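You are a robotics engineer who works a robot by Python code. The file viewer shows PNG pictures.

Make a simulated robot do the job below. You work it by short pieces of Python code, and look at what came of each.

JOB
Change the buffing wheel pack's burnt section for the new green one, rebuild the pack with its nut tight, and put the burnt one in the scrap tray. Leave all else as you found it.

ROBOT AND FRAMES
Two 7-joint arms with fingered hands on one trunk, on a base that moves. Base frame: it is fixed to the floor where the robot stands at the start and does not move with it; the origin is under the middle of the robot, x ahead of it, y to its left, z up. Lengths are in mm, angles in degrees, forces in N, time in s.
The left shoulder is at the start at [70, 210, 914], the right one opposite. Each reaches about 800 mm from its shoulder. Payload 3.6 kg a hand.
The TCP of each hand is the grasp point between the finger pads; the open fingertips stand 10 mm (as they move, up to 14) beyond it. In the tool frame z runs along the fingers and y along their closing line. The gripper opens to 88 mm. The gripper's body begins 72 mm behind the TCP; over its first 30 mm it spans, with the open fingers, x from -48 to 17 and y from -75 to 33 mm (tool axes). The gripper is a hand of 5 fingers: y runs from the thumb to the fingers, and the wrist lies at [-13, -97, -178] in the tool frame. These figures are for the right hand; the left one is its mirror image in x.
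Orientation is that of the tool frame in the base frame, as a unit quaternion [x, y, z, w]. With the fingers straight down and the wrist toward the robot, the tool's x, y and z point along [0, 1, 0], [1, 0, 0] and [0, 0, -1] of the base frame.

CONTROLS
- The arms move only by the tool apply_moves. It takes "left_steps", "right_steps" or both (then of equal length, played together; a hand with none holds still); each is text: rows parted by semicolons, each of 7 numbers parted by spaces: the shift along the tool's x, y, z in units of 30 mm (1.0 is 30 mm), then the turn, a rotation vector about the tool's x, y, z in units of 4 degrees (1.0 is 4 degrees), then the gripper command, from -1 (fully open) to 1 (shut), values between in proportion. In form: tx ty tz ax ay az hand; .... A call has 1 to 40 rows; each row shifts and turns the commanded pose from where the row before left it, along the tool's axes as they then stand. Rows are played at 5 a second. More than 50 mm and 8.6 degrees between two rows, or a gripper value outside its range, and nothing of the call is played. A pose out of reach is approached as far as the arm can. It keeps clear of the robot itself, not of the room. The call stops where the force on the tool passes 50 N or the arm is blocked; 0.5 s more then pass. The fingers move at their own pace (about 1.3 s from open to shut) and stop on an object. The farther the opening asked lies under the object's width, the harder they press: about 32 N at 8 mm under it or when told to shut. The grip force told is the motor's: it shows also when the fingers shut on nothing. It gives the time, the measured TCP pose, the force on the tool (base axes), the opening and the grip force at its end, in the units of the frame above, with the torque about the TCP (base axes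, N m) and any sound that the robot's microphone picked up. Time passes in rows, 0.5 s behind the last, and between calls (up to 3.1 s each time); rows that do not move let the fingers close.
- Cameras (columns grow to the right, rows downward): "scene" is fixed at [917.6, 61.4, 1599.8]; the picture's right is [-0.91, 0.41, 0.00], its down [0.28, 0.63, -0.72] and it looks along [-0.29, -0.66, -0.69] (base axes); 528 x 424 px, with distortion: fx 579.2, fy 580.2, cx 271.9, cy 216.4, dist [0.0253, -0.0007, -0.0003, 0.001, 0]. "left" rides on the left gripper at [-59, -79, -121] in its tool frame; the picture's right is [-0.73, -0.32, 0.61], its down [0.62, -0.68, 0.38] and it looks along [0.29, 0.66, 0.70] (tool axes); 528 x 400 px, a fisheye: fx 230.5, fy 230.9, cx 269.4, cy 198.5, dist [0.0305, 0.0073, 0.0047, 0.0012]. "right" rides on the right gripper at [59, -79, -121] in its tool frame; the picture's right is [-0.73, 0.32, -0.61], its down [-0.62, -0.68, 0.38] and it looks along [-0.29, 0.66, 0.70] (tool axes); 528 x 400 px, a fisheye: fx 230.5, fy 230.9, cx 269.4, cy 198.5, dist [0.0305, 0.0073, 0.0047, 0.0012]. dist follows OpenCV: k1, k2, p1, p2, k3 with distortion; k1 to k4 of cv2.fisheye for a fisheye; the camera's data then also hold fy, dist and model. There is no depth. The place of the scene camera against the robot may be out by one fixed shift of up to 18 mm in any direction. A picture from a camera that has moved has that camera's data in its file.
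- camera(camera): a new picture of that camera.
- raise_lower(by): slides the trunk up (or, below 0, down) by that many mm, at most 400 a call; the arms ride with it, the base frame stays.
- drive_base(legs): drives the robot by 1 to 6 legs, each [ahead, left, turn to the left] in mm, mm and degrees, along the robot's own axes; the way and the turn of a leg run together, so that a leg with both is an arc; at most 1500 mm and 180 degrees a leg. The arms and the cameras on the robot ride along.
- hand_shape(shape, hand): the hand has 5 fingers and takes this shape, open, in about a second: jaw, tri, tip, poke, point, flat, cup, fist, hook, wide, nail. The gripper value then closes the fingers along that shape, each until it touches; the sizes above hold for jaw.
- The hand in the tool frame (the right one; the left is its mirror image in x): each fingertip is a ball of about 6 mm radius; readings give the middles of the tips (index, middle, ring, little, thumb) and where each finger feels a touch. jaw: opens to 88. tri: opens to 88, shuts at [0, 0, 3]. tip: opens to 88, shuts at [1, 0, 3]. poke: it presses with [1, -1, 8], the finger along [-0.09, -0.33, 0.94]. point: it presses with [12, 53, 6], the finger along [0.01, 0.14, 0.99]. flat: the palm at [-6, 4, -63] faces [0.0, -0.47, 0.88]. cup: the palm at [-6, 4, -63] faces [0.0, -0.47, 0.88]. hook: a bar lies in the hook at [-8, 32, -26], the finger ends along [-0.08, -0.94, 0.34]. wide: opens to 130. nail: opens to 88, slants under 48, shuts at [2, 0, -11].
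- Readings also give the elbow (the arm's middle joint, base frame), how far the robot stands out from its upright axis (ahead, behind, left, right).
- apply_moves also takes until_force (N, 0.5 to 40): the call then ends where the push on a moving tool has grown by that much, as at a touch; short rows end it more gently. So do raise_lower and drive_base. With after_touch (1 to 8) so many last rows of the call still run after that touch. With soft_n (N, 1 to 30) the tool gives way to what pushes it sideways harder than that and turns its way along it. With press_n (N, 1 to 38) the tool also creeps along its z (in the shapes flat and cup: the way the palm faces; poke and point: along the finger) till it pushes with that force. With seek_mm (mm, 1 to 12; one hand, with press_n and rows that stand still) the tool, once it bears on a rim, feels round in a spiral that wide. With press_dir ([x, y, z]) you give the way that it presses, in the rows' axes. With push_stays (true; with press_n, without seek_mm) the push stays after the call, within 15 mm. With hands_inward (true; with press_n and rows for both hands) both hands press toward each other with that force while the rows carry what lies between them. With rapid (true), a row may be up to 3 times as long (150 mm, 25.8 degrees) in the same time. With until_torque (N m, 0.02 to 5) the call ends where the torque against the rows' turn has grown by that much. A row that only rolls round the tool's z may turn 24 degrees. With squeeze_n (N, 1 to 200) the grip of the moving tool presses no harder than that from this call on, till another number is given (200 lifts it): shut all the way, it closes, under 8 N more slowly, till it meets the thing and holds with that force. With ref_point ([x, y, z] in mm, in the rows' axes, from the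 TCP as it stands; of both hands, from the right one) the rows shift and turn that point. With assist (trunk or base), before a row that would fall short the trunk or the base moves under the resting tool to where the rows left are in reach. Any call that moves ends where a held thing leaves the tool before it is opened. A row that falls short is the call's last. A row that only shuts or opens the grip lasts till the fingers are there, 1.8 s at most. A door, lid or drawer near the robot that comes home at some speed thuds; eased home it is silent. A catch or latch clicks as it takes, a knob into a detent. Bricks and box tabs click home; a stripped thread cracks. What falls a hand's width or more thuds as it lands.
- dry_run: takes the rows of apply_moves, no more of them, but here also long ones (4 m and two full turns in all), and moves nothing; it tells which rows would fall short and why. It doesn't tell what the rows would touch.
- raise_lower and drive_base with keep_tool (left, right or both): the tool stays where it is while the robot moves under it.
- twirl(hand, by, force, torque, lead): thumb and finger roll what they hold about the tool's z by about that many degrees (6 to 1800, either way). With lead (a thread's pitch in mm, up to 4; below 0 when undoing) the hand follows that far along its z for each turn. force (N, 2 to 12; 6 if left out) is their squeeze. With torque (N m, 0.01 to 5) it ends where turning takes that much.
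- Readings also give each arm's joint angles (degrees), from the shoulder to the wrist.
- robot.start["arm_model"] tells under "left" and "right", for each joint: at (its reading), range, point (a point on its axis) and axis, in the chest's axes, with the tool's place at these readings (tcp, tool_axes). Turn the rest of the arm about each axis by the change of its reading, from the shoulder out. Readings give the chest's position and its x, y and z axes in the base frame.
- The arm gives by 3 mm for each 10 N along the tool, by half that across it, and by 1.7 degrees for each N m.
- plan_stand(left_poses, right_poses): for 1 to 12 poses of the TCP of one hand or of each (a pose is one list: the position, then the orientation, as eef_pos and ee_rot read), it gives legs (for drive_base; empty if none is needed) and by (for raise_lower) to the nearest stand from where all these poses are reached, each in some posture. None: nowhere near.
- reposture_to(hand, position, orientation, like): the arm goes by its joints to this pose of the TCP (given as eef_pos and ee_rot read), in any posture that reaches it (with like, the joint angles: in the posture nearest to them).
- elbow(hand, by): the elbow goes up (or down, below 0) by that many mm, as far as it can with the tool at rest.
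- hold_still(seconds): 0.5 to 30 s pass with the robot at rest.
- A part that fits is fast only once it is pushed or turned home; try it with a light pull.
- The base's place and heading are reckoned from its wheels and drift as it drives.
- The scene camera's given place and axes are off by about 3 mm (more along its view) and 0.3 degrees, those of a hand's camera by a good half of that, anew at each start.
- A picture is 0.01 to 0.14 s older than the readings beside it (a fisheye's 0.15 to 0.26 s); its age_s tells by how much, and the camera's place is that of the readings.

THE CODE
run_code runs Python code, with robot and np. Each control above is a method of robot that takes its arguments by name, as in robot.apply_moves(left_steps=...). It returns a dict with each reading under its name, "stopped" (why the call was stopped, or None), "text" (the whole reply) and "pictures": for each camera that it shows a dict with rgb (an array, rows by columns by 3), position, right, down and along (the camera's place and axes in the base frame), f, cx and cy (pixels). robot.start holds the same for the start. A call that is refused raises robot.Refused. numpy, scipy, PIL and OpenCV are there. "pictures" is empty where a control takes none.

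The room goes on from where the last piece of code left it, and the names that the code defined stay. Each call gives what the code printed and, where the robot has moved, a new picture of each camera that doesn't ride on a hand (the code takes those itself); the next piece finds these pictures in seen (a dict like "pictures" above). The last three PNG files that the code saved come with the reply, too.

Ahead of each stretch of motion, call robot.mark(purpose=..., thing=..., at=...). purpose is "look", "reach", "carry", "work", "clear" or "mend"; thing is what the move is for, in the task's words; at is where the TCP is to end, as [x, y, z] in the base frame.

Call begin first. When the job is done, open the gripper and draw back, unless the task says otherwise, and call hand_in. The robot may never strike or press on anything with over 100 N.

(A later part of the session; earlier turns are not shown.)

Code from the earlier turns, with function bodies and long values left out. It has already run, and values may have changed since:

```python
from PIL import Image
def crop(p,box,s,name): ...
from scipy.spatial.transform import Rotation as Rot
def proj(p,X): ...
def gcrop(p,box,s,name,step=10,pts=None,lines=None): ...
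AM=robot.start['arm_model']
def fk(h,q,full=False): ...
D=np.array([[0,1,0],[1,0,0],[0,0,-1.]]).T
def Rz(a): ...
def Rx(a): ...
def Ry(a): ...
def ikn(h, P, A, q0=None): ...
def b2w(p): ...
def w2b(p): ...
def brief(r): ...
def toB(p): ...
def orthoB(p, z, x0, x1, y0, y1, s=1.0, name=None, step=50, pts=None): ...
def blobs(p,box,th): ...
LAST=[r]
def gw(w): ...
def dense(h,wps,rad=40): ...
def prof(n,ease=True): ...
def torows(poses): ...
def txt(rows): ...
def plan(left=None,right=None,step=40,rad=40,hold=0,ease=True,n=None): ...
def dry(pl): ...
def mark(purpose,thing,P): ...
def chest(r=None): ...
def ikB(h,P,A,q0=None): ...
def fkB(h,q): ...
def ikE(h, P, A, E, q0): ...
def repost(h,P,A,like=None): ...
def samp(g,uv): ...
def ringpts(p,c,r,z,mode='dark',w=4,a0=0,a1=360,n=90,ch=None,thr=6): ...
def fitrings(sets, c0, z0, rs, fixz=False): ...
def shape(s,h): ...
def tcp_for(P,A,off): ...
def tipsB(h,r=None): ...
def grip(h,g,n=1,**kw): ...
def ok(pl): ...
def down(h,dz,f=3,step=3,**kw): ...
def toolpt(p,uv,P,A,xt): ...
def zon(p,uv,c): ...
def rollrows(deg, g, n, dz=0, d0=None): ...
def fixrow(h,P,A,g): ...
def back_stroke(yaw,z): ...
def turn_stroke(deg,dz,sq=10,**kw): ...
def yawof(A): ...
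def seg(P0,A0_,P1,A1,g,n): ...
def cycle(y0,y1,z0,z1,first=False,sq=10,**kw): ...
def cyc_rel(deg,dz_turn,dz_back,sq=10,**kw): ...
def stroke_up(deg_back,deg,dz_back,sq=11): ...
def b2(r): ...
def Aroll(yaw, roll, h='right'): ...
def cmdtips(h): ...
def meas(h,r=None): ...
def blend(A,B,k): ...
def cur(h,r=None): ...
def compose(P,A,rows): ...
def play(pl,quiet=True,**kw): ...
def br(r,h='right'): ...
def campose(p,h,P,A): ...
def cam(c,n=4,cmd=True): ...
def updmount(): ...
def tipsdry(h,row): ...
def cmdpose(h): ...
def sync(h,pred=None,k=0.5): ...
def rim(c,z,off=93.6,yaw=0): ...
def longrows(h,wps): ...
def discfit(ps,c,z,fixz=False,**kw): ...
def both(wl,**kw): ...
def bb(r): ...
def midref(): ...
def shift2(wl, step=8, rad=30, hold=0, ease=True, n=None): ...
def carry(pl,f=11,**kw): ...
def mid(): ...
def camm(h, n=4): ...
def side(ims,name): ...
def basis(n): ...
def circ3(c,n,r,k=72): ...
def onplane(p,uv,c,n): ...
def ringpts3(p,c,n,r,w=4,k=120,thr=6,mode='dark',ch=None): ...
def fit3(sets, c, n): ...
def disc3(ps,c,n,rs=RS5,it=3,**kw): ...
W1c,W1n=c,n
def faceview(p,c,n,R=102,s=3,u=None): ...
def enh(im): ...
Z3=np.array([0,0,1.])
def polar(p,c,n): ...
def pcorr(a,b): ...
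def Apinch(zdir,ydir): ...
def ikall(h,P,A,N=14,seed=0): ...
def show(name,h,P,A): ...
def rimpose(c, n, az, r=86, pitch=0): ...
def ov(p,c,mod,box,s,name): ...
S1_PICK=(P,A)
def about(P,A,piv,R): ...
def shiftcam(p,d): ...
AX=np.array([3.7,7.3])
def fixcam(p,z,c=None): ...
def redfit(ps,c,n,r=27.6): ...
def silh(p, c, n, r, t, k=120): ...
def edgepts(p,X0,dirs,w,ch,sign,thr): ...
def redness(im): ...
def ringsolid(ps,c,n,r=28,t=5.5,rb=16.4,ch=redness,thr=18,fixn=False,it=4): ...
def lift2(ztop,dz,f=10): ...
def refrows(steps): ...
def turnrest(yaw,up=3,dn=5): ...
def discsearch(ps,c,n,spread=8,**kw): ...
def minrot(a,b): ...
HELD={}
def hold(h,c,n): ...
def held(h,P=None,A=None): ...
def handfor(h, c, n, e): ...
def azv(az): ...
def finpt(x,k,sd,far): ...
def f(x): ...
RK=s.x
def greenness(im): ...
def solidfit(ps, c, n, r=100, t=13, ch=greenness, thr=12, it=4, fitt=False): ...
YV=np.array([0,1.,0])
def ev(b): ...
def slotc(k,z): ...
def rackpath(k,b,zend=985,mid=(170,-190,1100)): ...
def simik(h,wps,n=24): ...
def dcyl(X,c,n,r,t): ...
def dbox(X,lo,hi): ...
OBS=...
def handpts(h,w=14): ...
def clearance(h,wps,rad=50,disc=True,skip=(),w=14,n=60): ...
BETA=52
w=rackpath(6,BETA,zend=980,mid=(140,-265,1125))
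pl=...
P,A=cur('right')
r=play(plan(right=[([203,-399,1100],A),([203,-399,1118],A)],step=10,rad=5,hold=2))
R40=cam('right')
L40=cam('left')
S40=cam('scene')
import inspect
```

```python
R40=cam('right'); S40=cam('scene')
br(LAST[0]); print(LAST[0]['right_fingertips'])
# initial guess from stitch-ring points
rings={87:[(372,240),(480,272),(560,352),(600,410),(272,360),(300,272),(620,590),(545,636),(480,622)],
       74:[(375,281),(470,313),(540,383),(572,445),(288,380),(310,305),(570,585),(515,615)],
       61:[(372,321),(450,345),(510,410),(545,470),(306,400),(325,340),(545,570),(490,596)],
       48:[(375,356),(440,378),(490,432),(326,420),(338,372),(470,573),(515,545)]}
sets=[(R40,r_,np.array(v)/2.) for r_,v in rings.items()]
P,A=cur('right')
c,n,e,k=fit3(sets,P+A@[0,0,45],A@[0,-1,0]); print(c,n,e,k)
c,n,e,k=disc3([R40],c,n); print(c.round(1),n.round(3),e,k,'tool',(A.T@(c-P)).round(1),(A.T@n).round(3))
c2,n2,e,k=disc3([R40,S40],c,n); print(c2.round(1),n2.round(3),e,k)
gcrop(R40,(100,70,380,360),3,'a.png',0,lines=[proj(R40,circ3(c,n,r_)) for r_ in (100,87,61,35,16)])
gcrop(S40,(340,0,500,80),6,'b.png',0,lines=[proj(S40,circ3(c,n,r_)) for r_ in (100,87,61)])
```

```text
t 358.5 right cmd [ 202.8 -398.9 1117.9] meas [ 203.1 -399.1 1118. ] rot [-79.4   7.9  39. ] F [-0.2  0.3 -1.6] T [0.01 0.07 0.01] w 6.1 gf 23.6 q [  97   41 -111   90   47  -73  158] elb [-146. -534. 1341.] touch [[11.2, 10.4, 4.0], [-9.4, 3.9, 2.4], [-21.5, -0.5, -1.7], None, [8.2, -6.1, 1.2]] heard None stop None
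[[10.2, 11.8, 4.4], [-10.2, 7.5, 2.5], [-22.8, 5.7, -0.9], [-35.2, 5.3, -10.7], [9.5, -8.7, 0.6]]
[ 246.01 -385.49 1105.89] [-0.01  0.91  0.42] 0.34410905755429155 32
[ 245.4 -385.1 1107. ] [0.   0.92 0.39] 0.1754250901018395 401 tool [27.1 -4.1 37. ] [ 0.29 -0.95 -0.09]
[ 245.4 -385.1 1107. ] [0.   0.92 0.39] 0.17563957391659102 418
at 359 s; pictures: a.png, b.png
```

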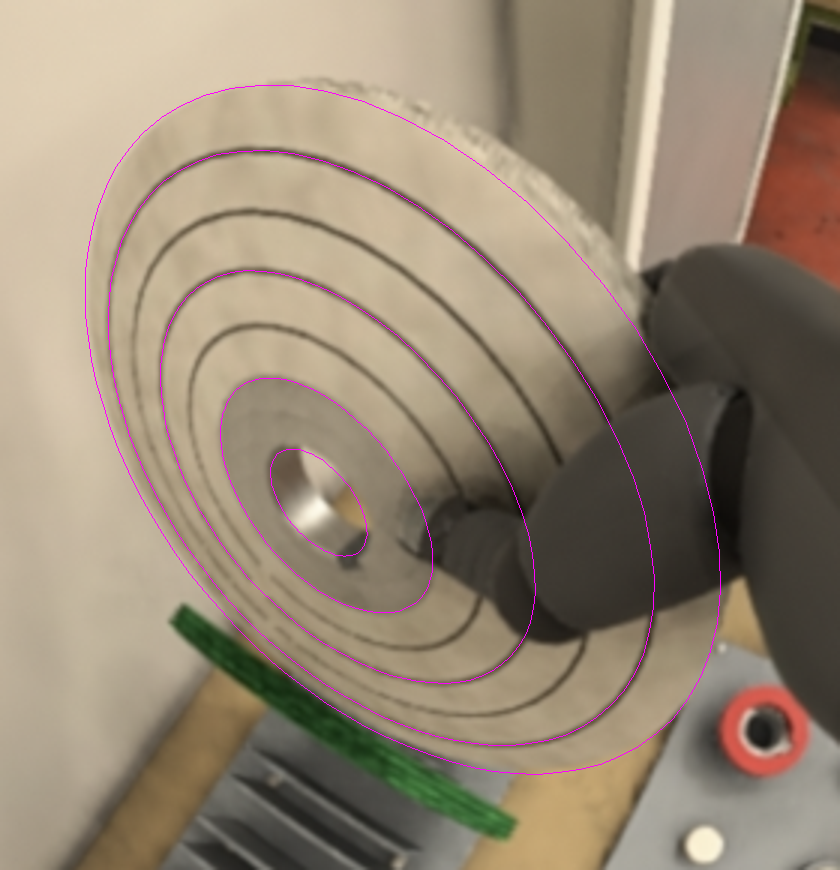

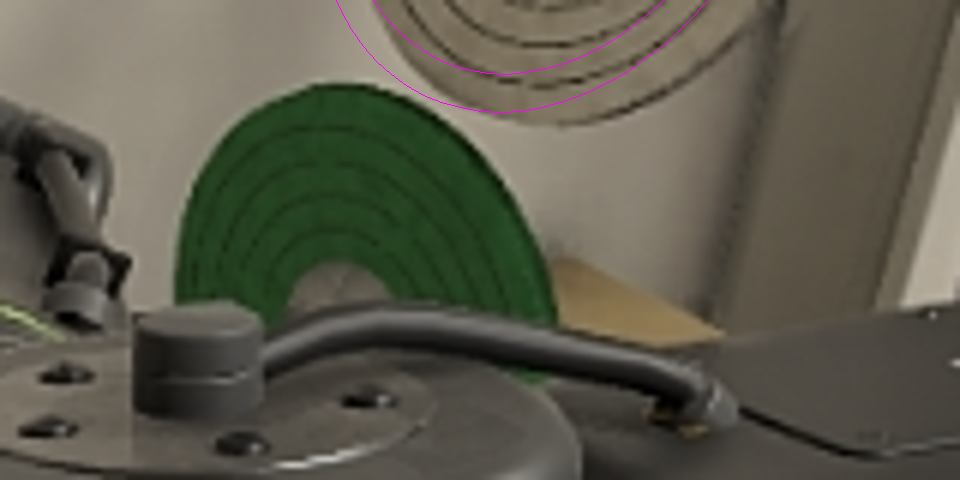

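```python
hold('right',c,n); W2_HOLD2=HELD['right']
L40=cam('left')
print('green',solidfit([R40,L40],(263,-341,909),YV))
for k in range(0,7): print(k,slotc(k,908.5).round(1))
for k in (1,2,3,4,6):
  for b in (20,35,50,65,80):
    Pe,Ae=handfor('right',slotc(k,910),YV,ev(b)); P,A=cur('right')
    w=[(P+[0,0,25],A),(Pe+[0,0,130],Ae),(Pe,Ae)]
    o=simik('right',w,12)
    print(k,b,Pe.round(),Rot.from_matrix(Ae@D.T).as_euler('ZYX',degrees=True).round(),o[-1][:3],o[-1][3],min(x[2] for x in o),max(x[1] for x in o))
print(AM['right']['range'])
```

```text
green (array([ 257.02, -340.02,  914.68]), array([-0.01,  1.  ,  0.01]), 13, np.float64(0.48), 129)
0 [263.6 -83.9 908.5]
1 [ 263.8 -134.   908.5]
2 [ 264.1 -184.   908.5]
3 [ 264.3 -234.1  908.5]
4 [ 264.5 -284.2  908.5]
5 [ 264.7 -334.2  908.5]
6 [ 265.  -384.3  908.5]
1 20 [ 221. -142.  925.] [-79. -14.  35.] (array([  62,  -16, -103,   21,   20,  -79,  154]), 75, 2) [-144. -241. 1184.] 0 75
1 35 [ 227. -142.  936.] [-76. -11.  20.] (array([  69,  -16, -112,   21,   44,  -81,  139]), 81, 0) [-130. -241. 1212.] 0 81
1 50 [ 235. -142.  945.] [-74.  -7.   5.] (array([  74,  -16, -117,   19,   63,  -81,  124]), 92, 0) [-121. -241. 1236.] 0 92
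1 65 [ 245. -142.  951.] [-72.  -3.  -9.] (array([  81,  -14, -124,   27,   82,  -81,  117]), 128, 0) [-109. -253. 1263.] 0 128
1 80 [ 256. -142.  955.] [-72.   2. -24.] (array([  79,  -20, -126,   10,   95,  -81,   97]), 170, 0) [-123. -225. 1254.] 0 170
2 20 [ 221. -192.  925.] [-79. -14.  35.] (array([ 60, -21, -96,   8,  13, -69, 150]), 21, 2) [-159. -214. 1183.] 0 22
2 35 [ 227. -192.  936.] [-76. -11.  20.] (array([  67,  -14, -105,   22,   36,  -78,  137]), 37, 3) [-129. -250. 1207.] 0 37
2 50 [ 235. -192.  945.] [-74.  -7.   5.] (array([  75,  -13, -117,   23,   63,  -81,  124]), 66, 0) [-115. -257. 1236.] 0 66
2 65 [ 245. -192.  951.] [-72.  -3.  -9.] (array([  74,  -20, -120,    3,   78,  -80,  101]), 105, 1) [-130. -222. 1235.] 0 105
2 80 [ 256. -192.  955.] [-72.   2. -24.] (array([  82,  -11, -121,   23,   88,  -81,  100]), 157, 0) [-102. -269. 1272.] 0 157
3 20 [ 222. -243.  925.] [-79. -14.  35.] (array([ 59, -15, -90,  11,   7, -67, 149]), 1, 8) [-147. -243. 1177.] 0 21
3 35 [ 227. -243.  936.] [-76. -11.  20.] (array([ 65, -17, -99,   6,  32, -69, 130]), 15, 4) [-138. -234. 1201.] 0 15
3 50 [ 235. -243.  945.] [-74.  -7.   5.] (array([  70,  -17, -112,    4,   58,  -75,  113]), 46, 2) [-130. -236. 1216.] 0 46
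3 65 [ 245. -243.  951.] [-72.  -3.  -9.] (array([  75,  -14, -122,    9,   80,  -80,  101]), 88, 1) [-117. -253. 1234.] 0 88
3 80 [ 256. -243.  955.] [-72.   2. -24.] (array([  80,   -8, -116,   19,   80,  -81,   95]), 136, 0) [-101. -282. 1260.] 0 136
4 20 [ 222. -293.  925.] [-79. -14.  35.] (array([ 57,   2, -82,  37,   0, -76, 148]), 0, 5) [-135. -332. 1160.] 0 22
4 35 [ 227. -293.  936.] [-76. -11.  20.] (array([ 66,  -7, -97,  18,  30, -70, 131]), 0, 11) [-121. -286. 1199.] 0 4
4 50 [ 235. -293.  945.] [-74.  -7.   5.] (array([  70,  -11, -106,    7,   52,  -73,  111]), 31, 5) [-120. -263. 1216.] 0 31
4 65 [ 245. -293.  951.] [-72.  -3.  -9.] (array([  77,   -5, -116,   20,   71,  -81,  104]), 74, 0) [-102. -300. 1242.] 0 74
4 80 [ 257. -293.  955.] [-72.   2. -24.] (array([  82,   -2, -125,   26,   89,  -81,   96]), 129, 0) [ -93. -316. 1267.] 0 129
6 20 [ 222. -393.  925.] [-79. -14.  35.] (array([ 47,  15, -60,  50, -15, -72, 137]), 0, 9) [-161. -408. 1130.] 0 25
6 35 [ 228. -393.  936.] [-76. -11.  20.] (array([ 66,  14, -94,  41,  26, -72, 132]), 0, 9) [-116. -397. 1200.] 0 0
6 50 [ 236. -393.  945.] [-74.  -7.   5.] (array([ 69,  -4, -98,   2,  47, -65, 103]), 15, 0) [-112. -298. 1213.] 0 15
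6 65 [ 246. -393.  951.] [-72.  -3.  -9.] (array([  72,   -4, -110,    2,   66,  -75,   89]), 59, 0) [-108. -302. 1222.] 0 59
6 80 [ 257. -393.  955.] [-72.   2. -24.] (array([  74,   -3, -115,    2,   77,  -79,   77]), 109, 0) [-104. -305. 1231.] 0 109
[[-66.0, 170.0], [-23.0, 147.0], [-147.0, 147.0], [2.0, 144.0], [-164.0, 164.0], [-81.0, 81.0], [-172.0, 172.0]]
at 359 s; pictures: none, as the robot has not moved
```

```python
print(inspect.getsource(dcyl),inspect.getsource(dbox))
for k in (2,3):
  for b in (-15,-5,5,15):
    Pe,Ae=handfor('right',slotc(k,910),YV,ev(b)); P,A=cur('right')
    w=[(P+[-5,0,20],A),(Pe+[-10,0,100],Ae),(Pe,Ae)]
    o=simik('right',w,12)
    print(k,b,Pe.round(),Rot.from_matrix(Ae@D.T).as_euler('ZYX',degrees=True).round(),o[-1][:3],o[-1][3],min(x[2] for x in o),max(x[1] for x in o))
    print('    ',clearance('right',w,rad=30,w=40))
crop(L40,(320,0,480,160),6,'a.png')
```

```text
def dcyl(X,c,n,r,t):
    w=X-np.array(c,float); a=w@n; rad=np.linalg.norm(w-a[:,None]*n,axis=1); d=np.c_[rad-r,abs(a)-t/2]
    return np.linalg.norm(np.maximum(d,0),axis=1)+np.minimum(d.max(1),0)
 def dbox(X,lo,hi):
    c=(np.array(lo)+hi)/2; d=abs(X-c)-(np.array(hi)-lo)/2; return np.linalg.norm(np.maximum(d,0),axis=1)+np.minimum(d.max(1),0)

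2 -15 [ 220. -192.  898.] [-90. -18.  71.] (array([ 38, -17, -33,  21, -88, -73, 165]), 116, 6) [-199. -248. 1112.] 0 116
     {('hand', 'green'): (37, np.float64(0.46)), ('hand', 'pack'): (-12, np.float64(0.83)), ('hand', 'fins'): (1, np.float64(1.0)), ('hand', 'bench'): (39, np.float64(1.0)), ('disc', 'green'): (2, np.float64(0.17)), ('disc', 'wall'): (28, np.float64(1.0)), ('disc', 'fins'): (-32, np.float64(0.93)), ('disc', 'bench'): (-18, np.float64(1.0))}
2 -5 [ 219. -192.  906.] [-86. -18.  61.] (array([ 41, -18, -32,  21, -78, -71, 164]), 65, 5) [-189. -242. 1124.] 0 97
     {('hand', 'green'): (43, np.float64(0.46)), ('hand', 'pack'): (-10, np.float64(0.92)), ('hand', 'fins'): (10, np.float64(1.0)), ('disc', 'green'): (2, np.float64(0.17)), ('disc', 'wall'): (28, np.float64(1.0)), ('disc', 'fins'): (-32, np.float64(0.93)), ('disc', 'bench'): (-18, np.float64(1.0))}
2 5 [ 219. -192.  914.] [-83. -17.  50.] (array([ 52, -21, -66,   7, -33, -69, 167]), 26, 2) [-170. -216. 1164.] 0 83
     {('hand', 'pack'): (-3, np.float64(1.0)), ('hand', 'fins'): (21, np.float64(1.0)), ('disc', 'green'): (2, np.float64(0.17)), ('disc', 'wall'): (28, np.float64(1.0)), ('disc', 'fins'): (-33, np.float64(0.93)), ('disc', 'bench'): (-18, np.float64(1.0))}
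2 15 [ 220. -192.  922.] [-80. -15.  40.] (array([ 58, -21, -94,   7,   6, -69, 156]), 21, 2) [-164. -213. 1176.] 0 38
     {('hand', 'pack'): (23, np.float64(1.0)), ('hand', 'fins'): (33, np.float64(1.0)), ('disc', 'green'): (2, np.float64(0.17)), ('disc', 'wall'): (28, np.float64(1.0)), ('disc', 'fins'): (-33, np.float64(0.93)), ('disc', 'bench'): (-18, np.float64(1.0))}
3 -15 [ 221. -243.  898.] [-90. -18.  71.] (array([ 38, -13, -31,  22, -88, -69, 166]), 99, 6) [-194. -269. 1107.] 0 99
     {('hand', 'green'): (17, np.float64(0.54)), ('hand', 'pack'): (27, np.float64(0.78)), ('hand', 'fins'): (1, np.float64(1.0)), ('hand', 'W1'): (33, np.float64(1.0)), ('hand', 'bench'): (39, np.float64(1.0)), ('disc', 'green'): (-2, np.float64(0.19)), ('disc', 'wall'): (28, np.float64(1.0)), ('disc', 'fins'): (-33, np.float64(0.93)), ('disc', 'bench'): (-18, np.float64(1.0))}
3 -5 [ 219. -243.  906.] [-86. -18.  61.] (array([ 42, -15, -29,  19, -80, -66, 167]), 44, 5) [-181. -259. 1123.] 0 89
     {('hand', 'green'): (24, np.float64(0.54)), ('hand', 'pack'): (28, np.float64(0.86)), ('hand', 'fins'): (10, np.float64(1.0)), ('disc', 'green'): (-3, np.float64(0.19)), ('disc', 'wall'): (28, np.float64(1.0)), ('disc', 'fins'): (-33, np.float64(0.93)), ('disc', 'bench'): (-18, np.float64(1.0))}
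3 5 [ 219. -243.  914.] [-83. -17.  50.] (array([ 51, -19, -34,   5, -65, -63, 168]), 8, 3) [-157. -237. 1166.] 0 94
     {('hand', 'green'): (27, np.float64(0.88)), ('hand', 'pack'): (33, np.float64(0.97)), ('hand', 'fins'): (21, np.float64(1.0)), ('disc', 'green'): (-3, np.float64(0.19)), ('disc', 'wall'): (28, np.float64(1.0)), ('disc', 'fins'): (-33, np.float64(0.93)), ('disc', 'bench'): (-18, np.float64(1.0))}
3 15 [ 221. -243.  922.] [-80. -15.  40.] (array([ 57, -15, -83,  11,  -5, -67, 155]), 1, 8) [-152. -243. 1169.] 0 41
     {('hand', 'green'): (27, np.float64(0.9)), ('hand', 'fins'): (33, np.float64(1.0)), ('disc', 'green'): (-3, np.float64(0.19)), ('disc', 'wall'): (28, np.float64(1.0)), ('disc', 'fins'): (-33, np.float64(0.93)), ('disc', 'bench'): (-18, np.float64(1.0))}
at 359 s; pictures: a.png
```

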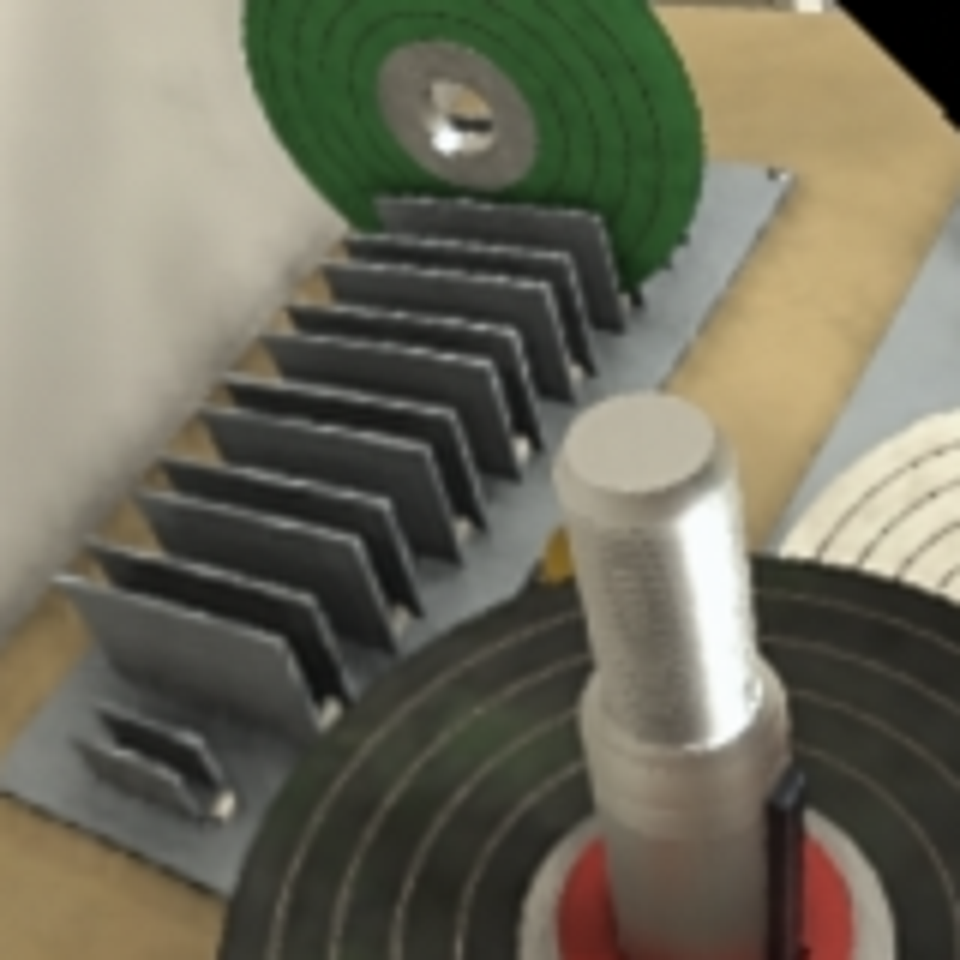

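```python
def dtxt(pl):
    return robot.dry_run(**{h+'_steps':txt(v) for h,v in pl.items()})['text'].split('\n')[0][:420]
P,A=cur('right'); c,n=held('right')
def rk(k,b,bh,dx=-15,zend=985):
    w=[handfor('right',c+[0,0,24],blend(np.eye(3),minrot(n,YV),0.35)@n,ev(bh)),
       handfor('right',slotc(k,1128)+[dx,-55,0],YV,ev(bh)),
       handfor('right',slotc(k,1110)+[dx,0,0],YV,ev(bh)),
       handfor('right',slotc(k,zend),YV,ev(b))]
    return w
e0=(P-c)-n*((P-c)@n); print('beta now',np.degrees(np.arctan2(e0[2],-e0[0])))
for b,bh in ((22,14),(22,22),(28,14),(18,18),(25,5)):
    w=rk(3,b,bh)+[handfor('right',slotc(3,905),YV,ev(b))]
    print(b,bh,dtxt(plan(right=w,step=25,rad=30)))
    print('   ',clearance('right',w[:-1],rad=30))
```

```text
beta now 18.459996068829856
22 14 right hand would fall short: row 9 (row 9: joint 6, 7 at its end (1 is at the shoulder); short by 24.0 mm and 0.0 degrees; the last pose is in reach with the trunk moved by -150.0 mm; with assist the robot looks for a place from which the rows are in reach)
    {('disc', 'green'): (8, np.float64(0.0)), ('disc', 'wall'): (28, np.float64(1.0)), ('disc', 'fins'): (18, np.float64(1.0))}
22 22 right hand would fall short: row 20 (row 20: the arm is stretched; short by 5.0 mm and 0.0 degrees; the last pose is in reach with the trunk moved by -150.0 mm; with assist the robot looks for a place from which the rows are in reach)
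    {('disc', 'green'): (8, np.float64(0.0)), ('disc', 'wall'): (28, np.float64(1.0)), ('disc', 'fins'): (18, np.float64(1.0))}
28 14 right hand would fall short: row 9 (row 9: joint 6, 7 at its end (1 is at the shoulder); short by 24.0 mm and 1.0 degrees; the last pose is in reach with the trunk moved by -50.0 mm; with assist the robot looks for a place from which the rows are in reach)
    {('disc', 'green'): (8, np.float64(0.0)), ('disc', 'wall'): (28, np.float64(1.0)), ('disc', 'fins'): (18, np.float64(1.0))}
18 18 right hand would fall short: row 20 (row 20: the arm is stretched; short by 4.0 mm and 0.0 degrees; the last pose is in reach with the trunk moved by -150.0 mm; with assist the robot looks for a place from which the rows are in reach)
    {('disc', 'green'): (8, np.float64(0.0)), ('disc', 'wall'): (28, np.float64(1.0)), ('disc', 'fins'): (18, np.float64(1.0))}
25 5 right hand would fall short: row 6, 7, 8, 9, 10, 11 (row 6: joint 6, 7 at its end (1 is at the shoulder); short by 13.0 mm and 3.0 degrees; the last pose is in reach with the trunk moved by -150.0 mm; with assist the robot looks for a place from which the rows are in reach)
    {('disc', 'green'): (8, np.float64(0.0)), ('disc', 'wall'): (28, np.float64(1.0)), ('disc', 'fins'): (18, np.float64(1.0))}
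at 359 s; pictures: scene
```

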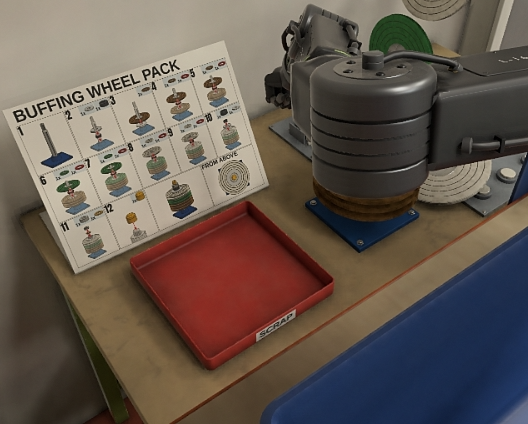

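```python
w=rk(3,21,21,zend=988)
pl=plan(right=w,step=24,rad=30); cl=clearance('right',w,rad=30); print(cl,len(pl['right']))
f,L=dense('right',w,30)
for s_ in np.linspace(0,L,14):
    P_,A_,_=f(s_); c_,n_=held('right',P_,A_); X=np.vstack([circ3(c_-dz*n_,n_,100,72) for dz in (0,14)])
    print(c_.round(),n_.round(2),dcyl(X,(260,-341,912),YV,102,14).min().round(1),end=' | ')
if ok(pl) and min(v[0] for v in cl.values())>=8:
    mark('carry','white section',w[-1][0]); r=play(pl); br(r)
    R41=cam('right'); L41=cam('left')
    c,n=held('right'); o=discsearch([R41],c,n); print(c,n,o)
    print(disc3([R41,L41],o[0],o[1]))
    crop(R41,(0,0,528,400),2,'a.png'); crop(L41,(300,0,500,160),5,'b.png')
```

```text
{('disc', 'green'): (8, np.float64(0.0)), ('disc', 'wall'): (28, np.float64(1.0)), ('disc', 'fins'): (21, np.float64(1.0))} 17
[ 245. -385. 1107.] [0.   0.92 0.39] 1.2 | [ 245. -385. 1121.] [0.   0.95 0.31] 13.4 | [ 246. -377. 1129.] [0.   0.97 0.24] 19.0 | [ 247. -355. 1130.] [0.   0.98 0.18] 15.9 | [ 248. -331. 1129.] [0.   0.99 0.11] 14.7 | [ 249. -307. 1128.] [0.   1.   0.05] 22.5 | [ 249. -284. 1125.] [-0.  1.  0.] 38.1 | [ 249. -260. 1118.] [-0.  1.  0.] 60.5 | [ 250. -242. 1106.] [-0.  1.  0.] 78.1 | [ 252. -234. 1087.] [-0.  1.  0.] 85.6 | [ 255. -234. 1062.] [-0.  1.  0.] 85.9 | [ 258. -234. 1038.] [-0.  1.  0.] 85.9 | [ 261. -234. 1013.] [-0.  1.  0.] 85.9 | [ 264. -234.  988.] [-0.  1.  0.] 85.9 | t 363.1 right cmd [ 221.9 -242.7 1004.1] meas [ 221.6 -242.5 1005.2] rot [-79.  -14.1  33.8] F [-0.4  0.1 -0.9] T [-0.02  0.07 -0.02] w 6.1 gf 23.9 q [  83   -3 -128   50   50  -80  161] elb [ -96. -311. 1269.] touch [[10.7, 9.9, 3.7], [-8.7, 3.4, 1.8], [-20.6, -0.8, -2.0], None, [9.5, -6.6, 0.7]] heard None stop None
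[ 264.21 -234.22  987.92] [0. 1. 0.] (array([ 263.81, -233.97,  986.8 ]), array([0.02, 1.  , 0.03]), np.float64(0.13327839260685437), 265)
(array([ 263.78, -233.87,  986.7 ]), array([0.01, 1.  , 0.03]), np.float64(0.17922223084606514), 474)
at 363 s; pictures: scene, a.png, b.png
```

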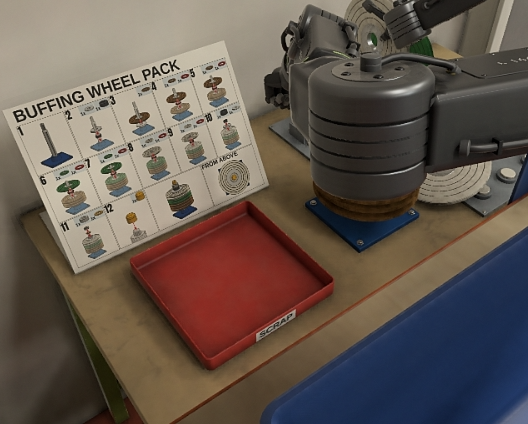

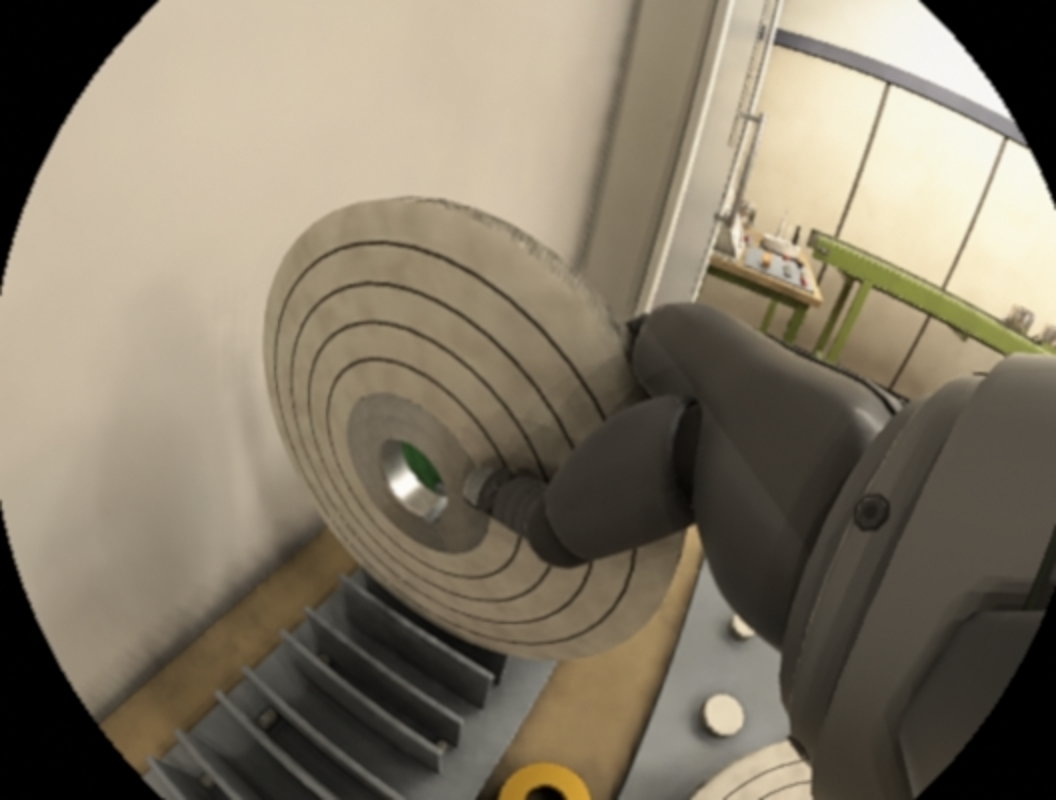

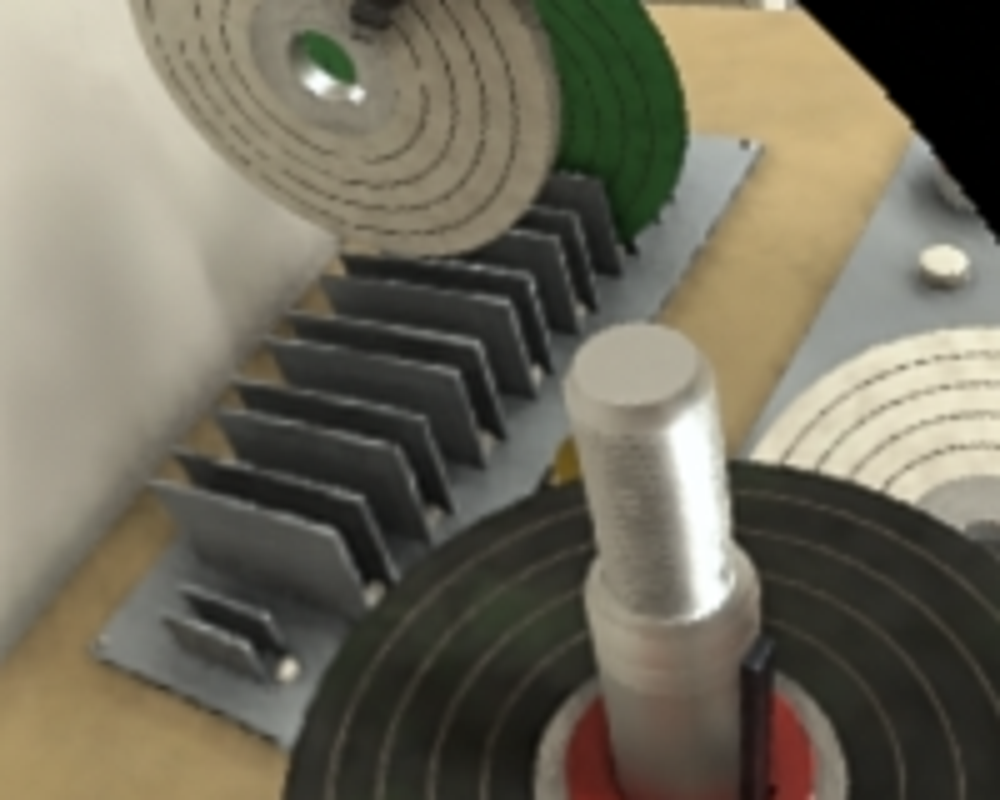

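```python
print(RK)
c,n,_,_=disc3([R41],*o[:2]); hold('right',c,n); print(c,n)
ls=[proj(R41,np.linspace(finpt(RK,k,sd,0),finpt(RK,k,sd,1),10)) for k in range(0,5) for sd in (1,-1)]
gcrop(R41,(60,270,280,400),5,'a.png',10,lines=ls)
gcrop(R41,(150,270,280,400),8,'b.png',10)
```

```text
[ 264.28 -241.11  867.24   50.07   19.94  107.19    0.26]
[ 263.83 -233.82  986.83] [0.01 1.   0.03]
at 363 s; pictures: a.png, b.png
```

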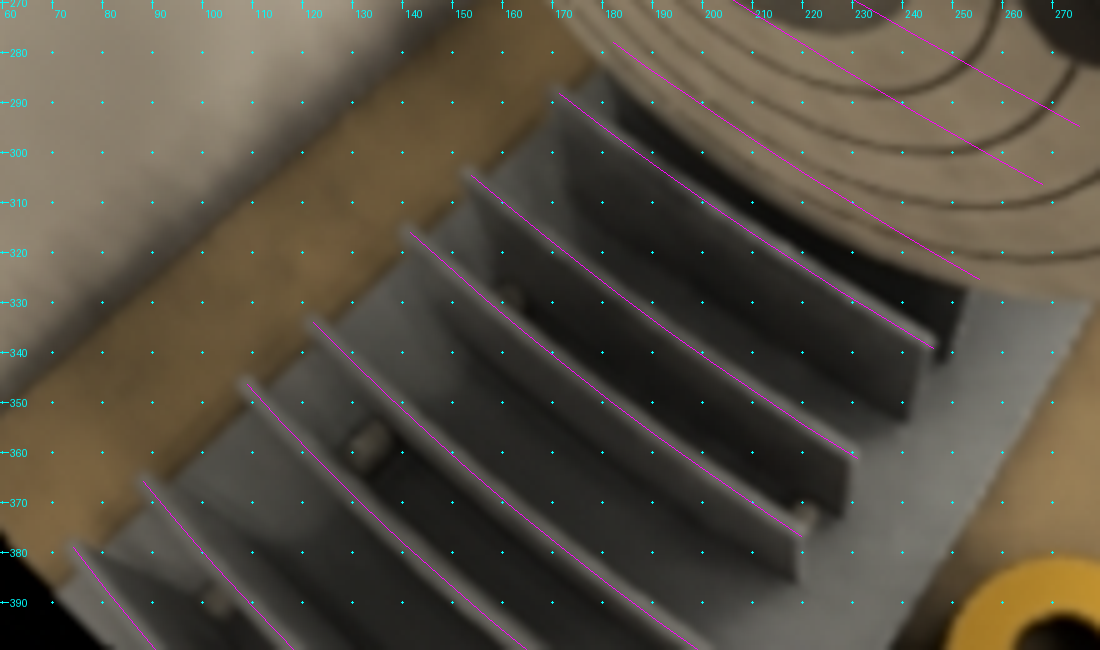

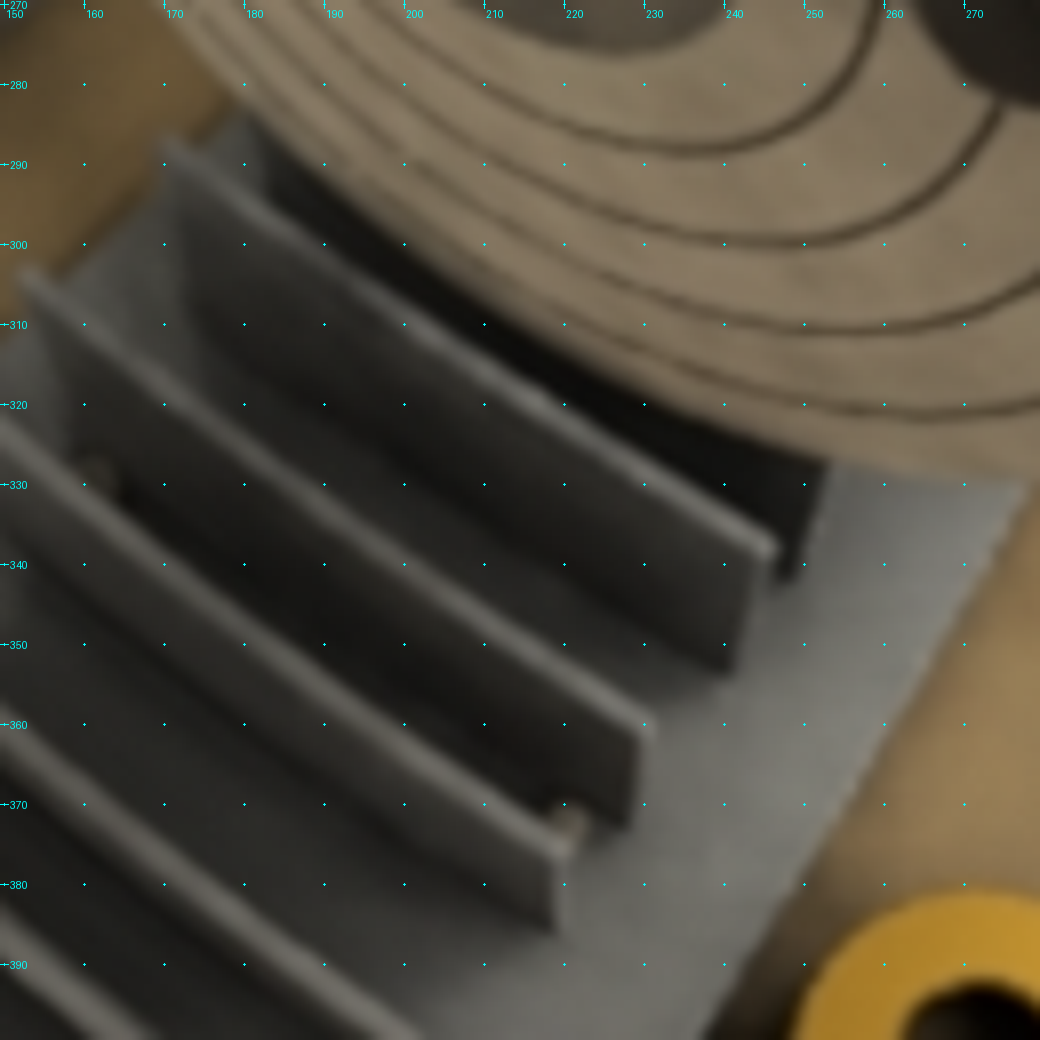

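```python
b=22
w=[handfor('right',slotc(3,970),YV,ev(b)),handfor('right',slotc(3,907.5),YV,ev(b))]
pl=plan(right=w,step=5,rad=4,ease=False); print(dtxt(pl)); print(clearance('right',w,disc=False,w=40))
if ok(pl):
    mark('carry','white section',w[-1][0]); r=play(pl,until_force=4); br(r); print(held('right'))
    R42=cam('right'); print(disc3([R42],*held('right')))
    crop(R42,(0,0,528,400),2,'a.png')
```

```text
every row is in reach
{('hand', 'green'): (26, np.float64(0.66)), ('hand', 'fins'): (37, np.float64(1.0))}
t 367.0 right cmd [ 221.9 -243.1  927.5] meas [ 222.4 -242.6  925.9] rot [-78.1 -16.1  34.2] F [-0.2 -0.1 -1.1] T [-0.03  0.02  0.06] w 5.4 gf 23.8 q [  61  -15 -104   12   20  -68  150] elb [-146. -246. 1173.] touch [[10.4, 10.1, 4.6], [-8.8, 2.8, 2.2], [-20.9, -1.1, -2.4], None, [10.1, -4.7, 1.3]] heard None stop None
(array([ 263.91, -234.23,  910.57]), array([-0.,  1.,  0.]))
(array([ 264.2 , -234.38,  910.53]), array([0.01, 1.  , 0.01]), np.float64(0.1711235360446679), 326)
at 367 s; pictures: scene, a.png
```

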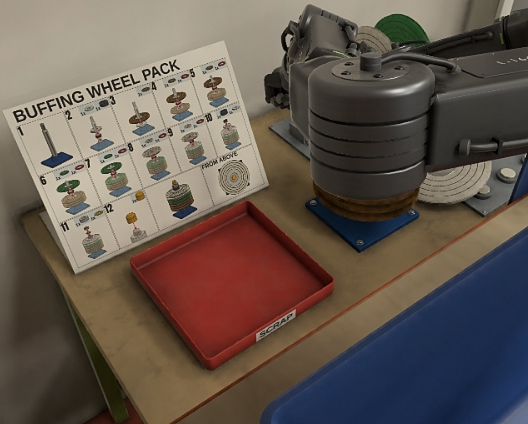

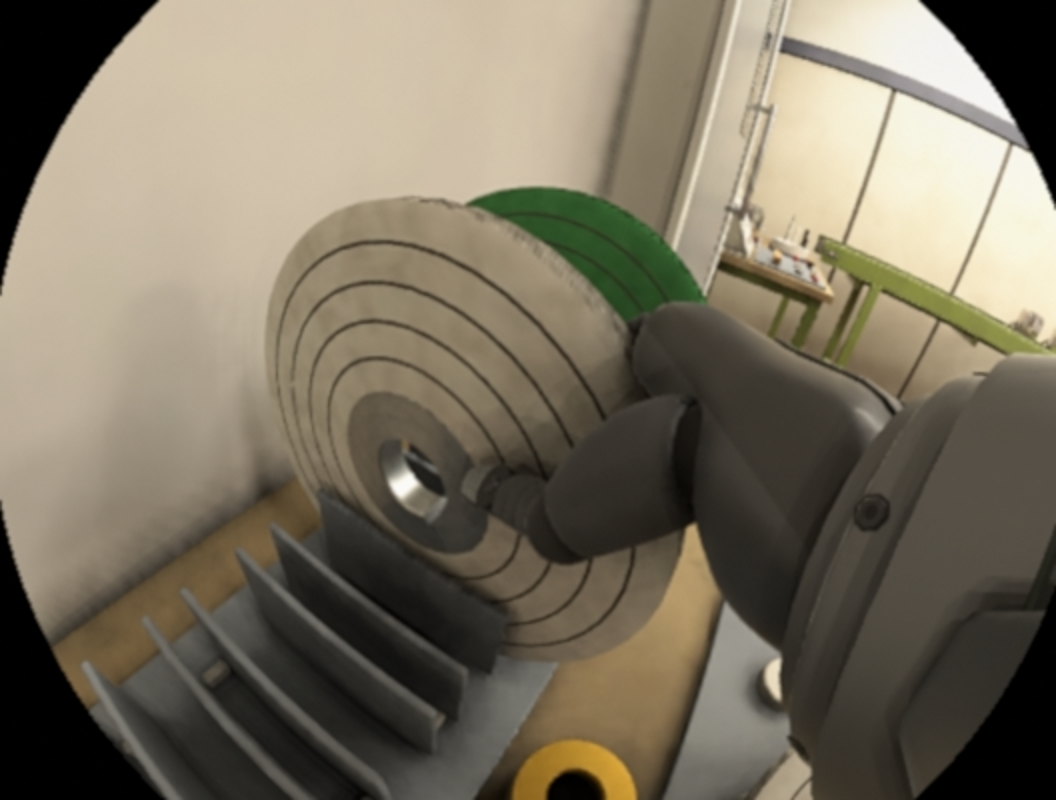

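```python
def keyaz(p,c,n,uv,u=None):
    X=onplane(p,np.array(uv,float),c,n)[0]-c; return X.round(1),np.linalg.norm(X).round(1)
c,n,_,_=disc3([R42],*held('right')); W2_RACK=(c,n)
im=faceview(R42,c,n,R=40,s=10,u=Z3); Image.fromarray(im).save('b.png')
OBS['W2']=lambda X:dcyl(X,(264.3,-241.1,909),YV,100,14)
OBS['pack']=lambda X:dcyl(X,(*AX,(964+840)/2),Z3,100,964-840)
P,A=cur('right')
AS=Aroll(10,42); print(S1_PICK)
Ppre=np.array([5.1,3.6,972.2])-AS[:,2]*62
w=[(P+ev(35)*85,A,gw(52)),(np.array([75,-160,1040.]),blend(A,AS,0.5),gw(70)),(Ppre,AS,-1)]
print(clearance('right',w,rad=40,disc=False,w=80,skip=('W2',)))
pl=plan(right=w,step=35,rad=40); pl['right']=[[0]*6+[gw(52)]]+[r_[:6]+[min(r_[6],gw(52))] for r_ in pl['right']]
print(dtxt(pl)); 
for o_ in simik('right',w,8): print(o_)
print(ringsolid([L41],(*AX,970),Z3))
```

```text
(array([  5.09,   3.64, 992.19]), array([[-0.12,  0.98, -0.13],
       [ 0.73,  0.17,  0.66],
       [ 0.67, -0.02, -0.74]]))
{('hand', 'green'): (8, np.float64(0.02)), ('hand', 'arbor'): (43, np.float64(1.0)), ('hand', 'pack'): (20, np.float64(1.0)), ('hand', 'fins'): (35, np.float64(0.0))}
right hand would fall short: row 5, 6 (row 5: joint 6, 7 at its end (1 is at the shoulder); short by 29.0 mm and 1.0 degrees; another posture of the arm reaches the last pose; with assist the robot looks for a place from which the rows are in reach)
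(array([ 60, -15, -93,  11,  10, -68, 148]), 0, 8, array([-148., -242., 1176.]))
(array([ 60,  10, -90,  71,   7, -81, 152]), 142, 0, array([-127., -373., 1172.]))
(array([ 55,  19, -82,  92,  -1, -81, 140]), 130, 0, array([-147., -420., 1153.]))
(array([ 44,  22, -69, 103,  -7, -81, 122]), 72, 0, array([-181., -438., 1119.]))
(array([ 39,  24, -62, 110,  -3, -81, 110]), 12, 0, array([-200., -449., 1106.]))
(array([ 38,  25, -61, 112,   5, -72, 101]), 0, 9, array([-205., -454., 1104.]))
(array([ 40,  25, -64, 109,  15, -60,  93]), 0, 21, array([-199., -454., 1109.]))
(array([ 44,  23, -68, 103,  30, -48,  81]), 0, 33, array([-183., -445., 1120.]))
(array([  3.55,   5.4 , 966.88]), array([-0.01, -0.01,  1.  ]), np.float64(0.06), 89)
at 367 s; pictures: scene, b.png
```

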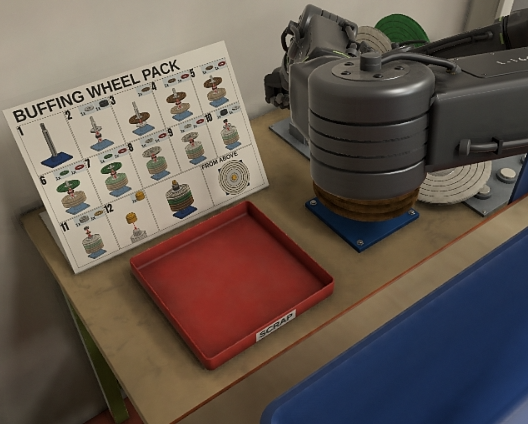

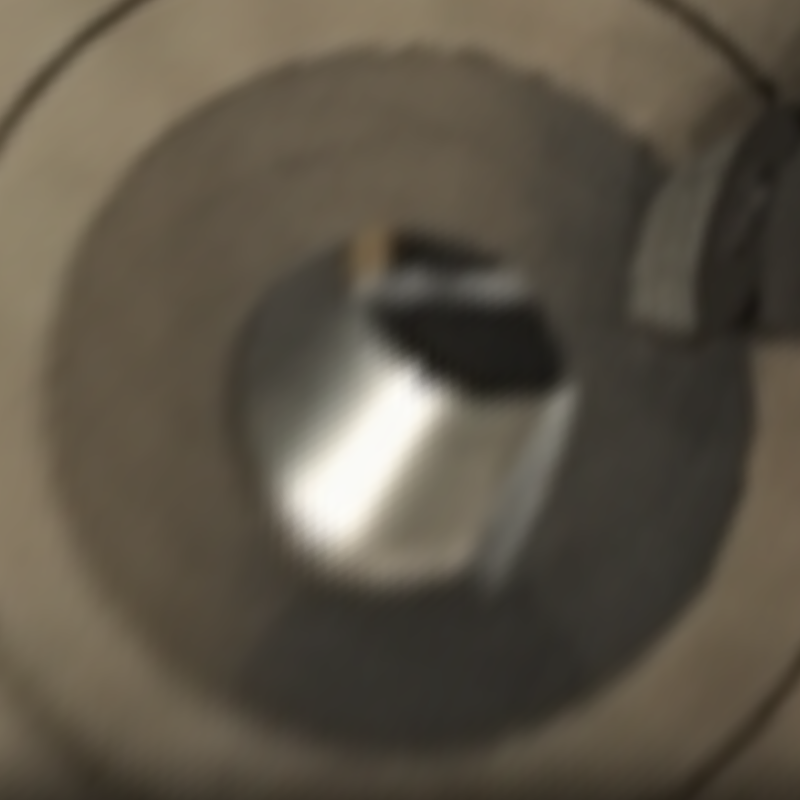

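```python
P,A=cur('right'); cW=np.array([264.3,-241.1,909])
res_=[]
for b1,dp,yw in ((50,15,0),(50,25,0),(45,20,10),(55,25,10),(40,25,10),(45,30,15),(55,35,10)):
    P1=cW+ev(b1)*122+[0,-1.5,0]; A1=Rz(yw)@Ry(dp)@A
    w=[(P1,A1,gw(52)),(np.array([95,-175,1045.]),blend(A1,AS,0.55),gw(70)),(Ppre,AS,-1)]
    pl=plan(right=w,step=35,rad=40); print(b1,dp,yw,P1.round(),dtxt(pl)[:150]); print('    ',clearance('right',w,rad=40,disc=False,w=52))
```

```text
50 15 0 [ 186. -243. 1002.] every row is in reach
     {('hand', 'green'): (21, np.float64(0.02)), ('hand', 'arbor'): (31, np.float64(1.0)), ('hand', 'pack'): (20, np.float64(1.0)), ('hand', 'fins'): (38, np.float64(0.0)), ('hand', 'W2'): (23, np.float64(0.07))}
50 25 0 [ 186. -243. 1002.] every row is in reach
     {('hand', 'green'): (21, np.float64(0.03)), ('hand', 'arbor'): (31, np.float64(1.0)), ('hand', 'pack'): (20, np.float64(1.0)), ('hand', 'fins'): (38, np.float64(0.0)), ('hand', 'W2'): (23, np.float64(0.29))}
45 20 10 [ 178. -243.  995.] every row is in reach
     {('hand', 'green'): (20, np.float64(0.05)), ('hand', 'arbor'): (31, np.float64(1.0)), ('hand', 'pack'): (20, np.float64(1.0)), ('hand', 'fins'): (38, np.float64(0.0)), ('hand', 'W2'): (18, np.float64(0.25))}
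55 25 10 [ 194. -243. 1009.] every row is in reach
     {('hand', 'green'): (20, np.float64(0.07)), ('hand', 'arbor'): (31, np.float64(1.0)), ('hand', 'pack'): (20, np.float64(1.0)), ('hand', 'fins'): (38, np.float64(0.0)), ('hand', 'W2'): (19, np.float64(0.27))}
40 25 10 [ 171. -243.  987.] every row is in reach
     {('hand', 'green'): (20, np.float64(0.05)), ('hand', 'arbor'): (31, np.float64(1.0)), ('hand', 'pack'): (20, np.float64(1.0)), ('hand', 'fins'): (38, np.float64(0.0)), ('hand', 'W2'): (16, np.float64(0.31))}
45 30 15 [ 178. -243.  995.] every row is in reach
     {('hand', 'green'): (19, np.float64(0.05)), ('hand', 'arbor'): (31, np.float64(1.0)), ('hand', 'pack'): (20, np.float64(1.0)), ('hand', 'fins'): (38, np.float64(0.0)), ('hand', 'W2'): (13, np.float64(0.34))}
55 35 10 [ 194. -243. 1009.] every row is in reach
     {('hand', 'green'): (20, np.float64(0.07)), ('hand', 'arbor'): (31, np.float64(1.0)), ('hand', 'pack'): (20, np.float64(1.0)), ('hand', 'fins'): (38, np.float64(0.0)), ('hand', 'W2'): (16, np.float64(0.36))}
at 367 s; pictures: scene
```

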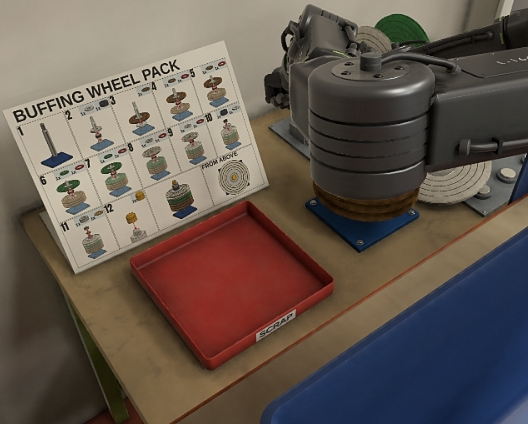

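```python
P1=cW+ev(50)*124+[0,-1.5,0]; A1=Ry(20)@A
mark('clear','white section',P1)
r=grip('right',gw(52)); br(r)
w=[(P1,A1,gw(52)),(np.array([95,-175,1045.]),blend(A1,AS,0.55),gw(70)),(Ppre,AS,-1)]
pl=plan(right=w,step=32,rad=30); cl=clearance('right',w,rad=30,disc=False,w=52); print(cl)
if ok(pl) and min(v[0] for v in cl.values())>=15:
    mark('reach','red spacer',Ppre); r=play(pl); br(r)
    shape('tip','right'); sync('right'); br(LAST[0])
    R43=cam('right'); L43=cam('left')
    print(ringsolid([R43],(*AX,970),Z3),ringsolid([L43,R43],(*AX,970),Z3))
    print(disc3([L43],*W2_RACK))
    crop(R43,(0,0,528,400),2,'a.png'); crop(L43,(280,0,528,260),4,'b.png')
```

```text
t 368.7 right cmd [ 221.6 -243.1  927.4] meas [ 221.7 -242.3  927.2] rot [-78.2 -16.2  34.4] F [-0.   0.1 -0.5] T [0.   0.02 0.  ] w 51.4 gf 0.0 q [  61  -15 -104   12   20  -68  150] elb [-146. -246. 1173.] touch None heard None stop None
{('hand', 'green'): (21, np.float64(0.03)), ('hand', 'arbor'): (31, np.float64(1.0)), ('hand', 'pack'): (20, np.float64(1.0)), ('hand', 'fins'): (38, np.float64(0.0)), ('hand', 'W2'): (23, np.float64(0.08))}
t 373.8 right cmd [  12.1  -37.3 1018.3] meas [  10.6  -39.2 1018.7] rot [ 9.9  0.2 41.7] F [0.  0.1 0. ] T [0.01 0.01 0.01] w 84.9 gf 0.1 q [  85   21 -118  104   12  -32  141] elb [-101. -435. 1288.] touch None heard None stop None
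[[-0.1, 49.8, 1.6], [-7.8, -3.3, -38.0], [-21.3, -6.0, -41.8], [-31.4, -6.9, -47.1], [-0.3, -50.4, 1.4]] 87.5
t 374.6 right cmd [  12.1  -37.3 1018.7] meas [  10.8  -39.3 1018.9] rot [ 9.9  0.2 41.7] F [-0.   0.4 -0.6] T [ 0.03  0.   -0.01] w 87.5 gf 0.1 q [  85   21 -118  104   12  -32  141] elb [-101. -435. 1288.] touch None heard None stop None
(array([  3.86,  10.93, 968.66]), array([-0.01, -0.06,  1.  ]), np.float64(0.07), 93) (array([  2.59,   8.83, 972.34]), array([ 0.07, -0.  ,  1.  ]), np.float64(0.3), 181)
(array([ 264.17, -238.08,  904.62]), array([0.04, 1.  , 0.01]), np.float64(0.3089292832880375), 67)
at 375 s; pictures: scene, a.png, b.png
```

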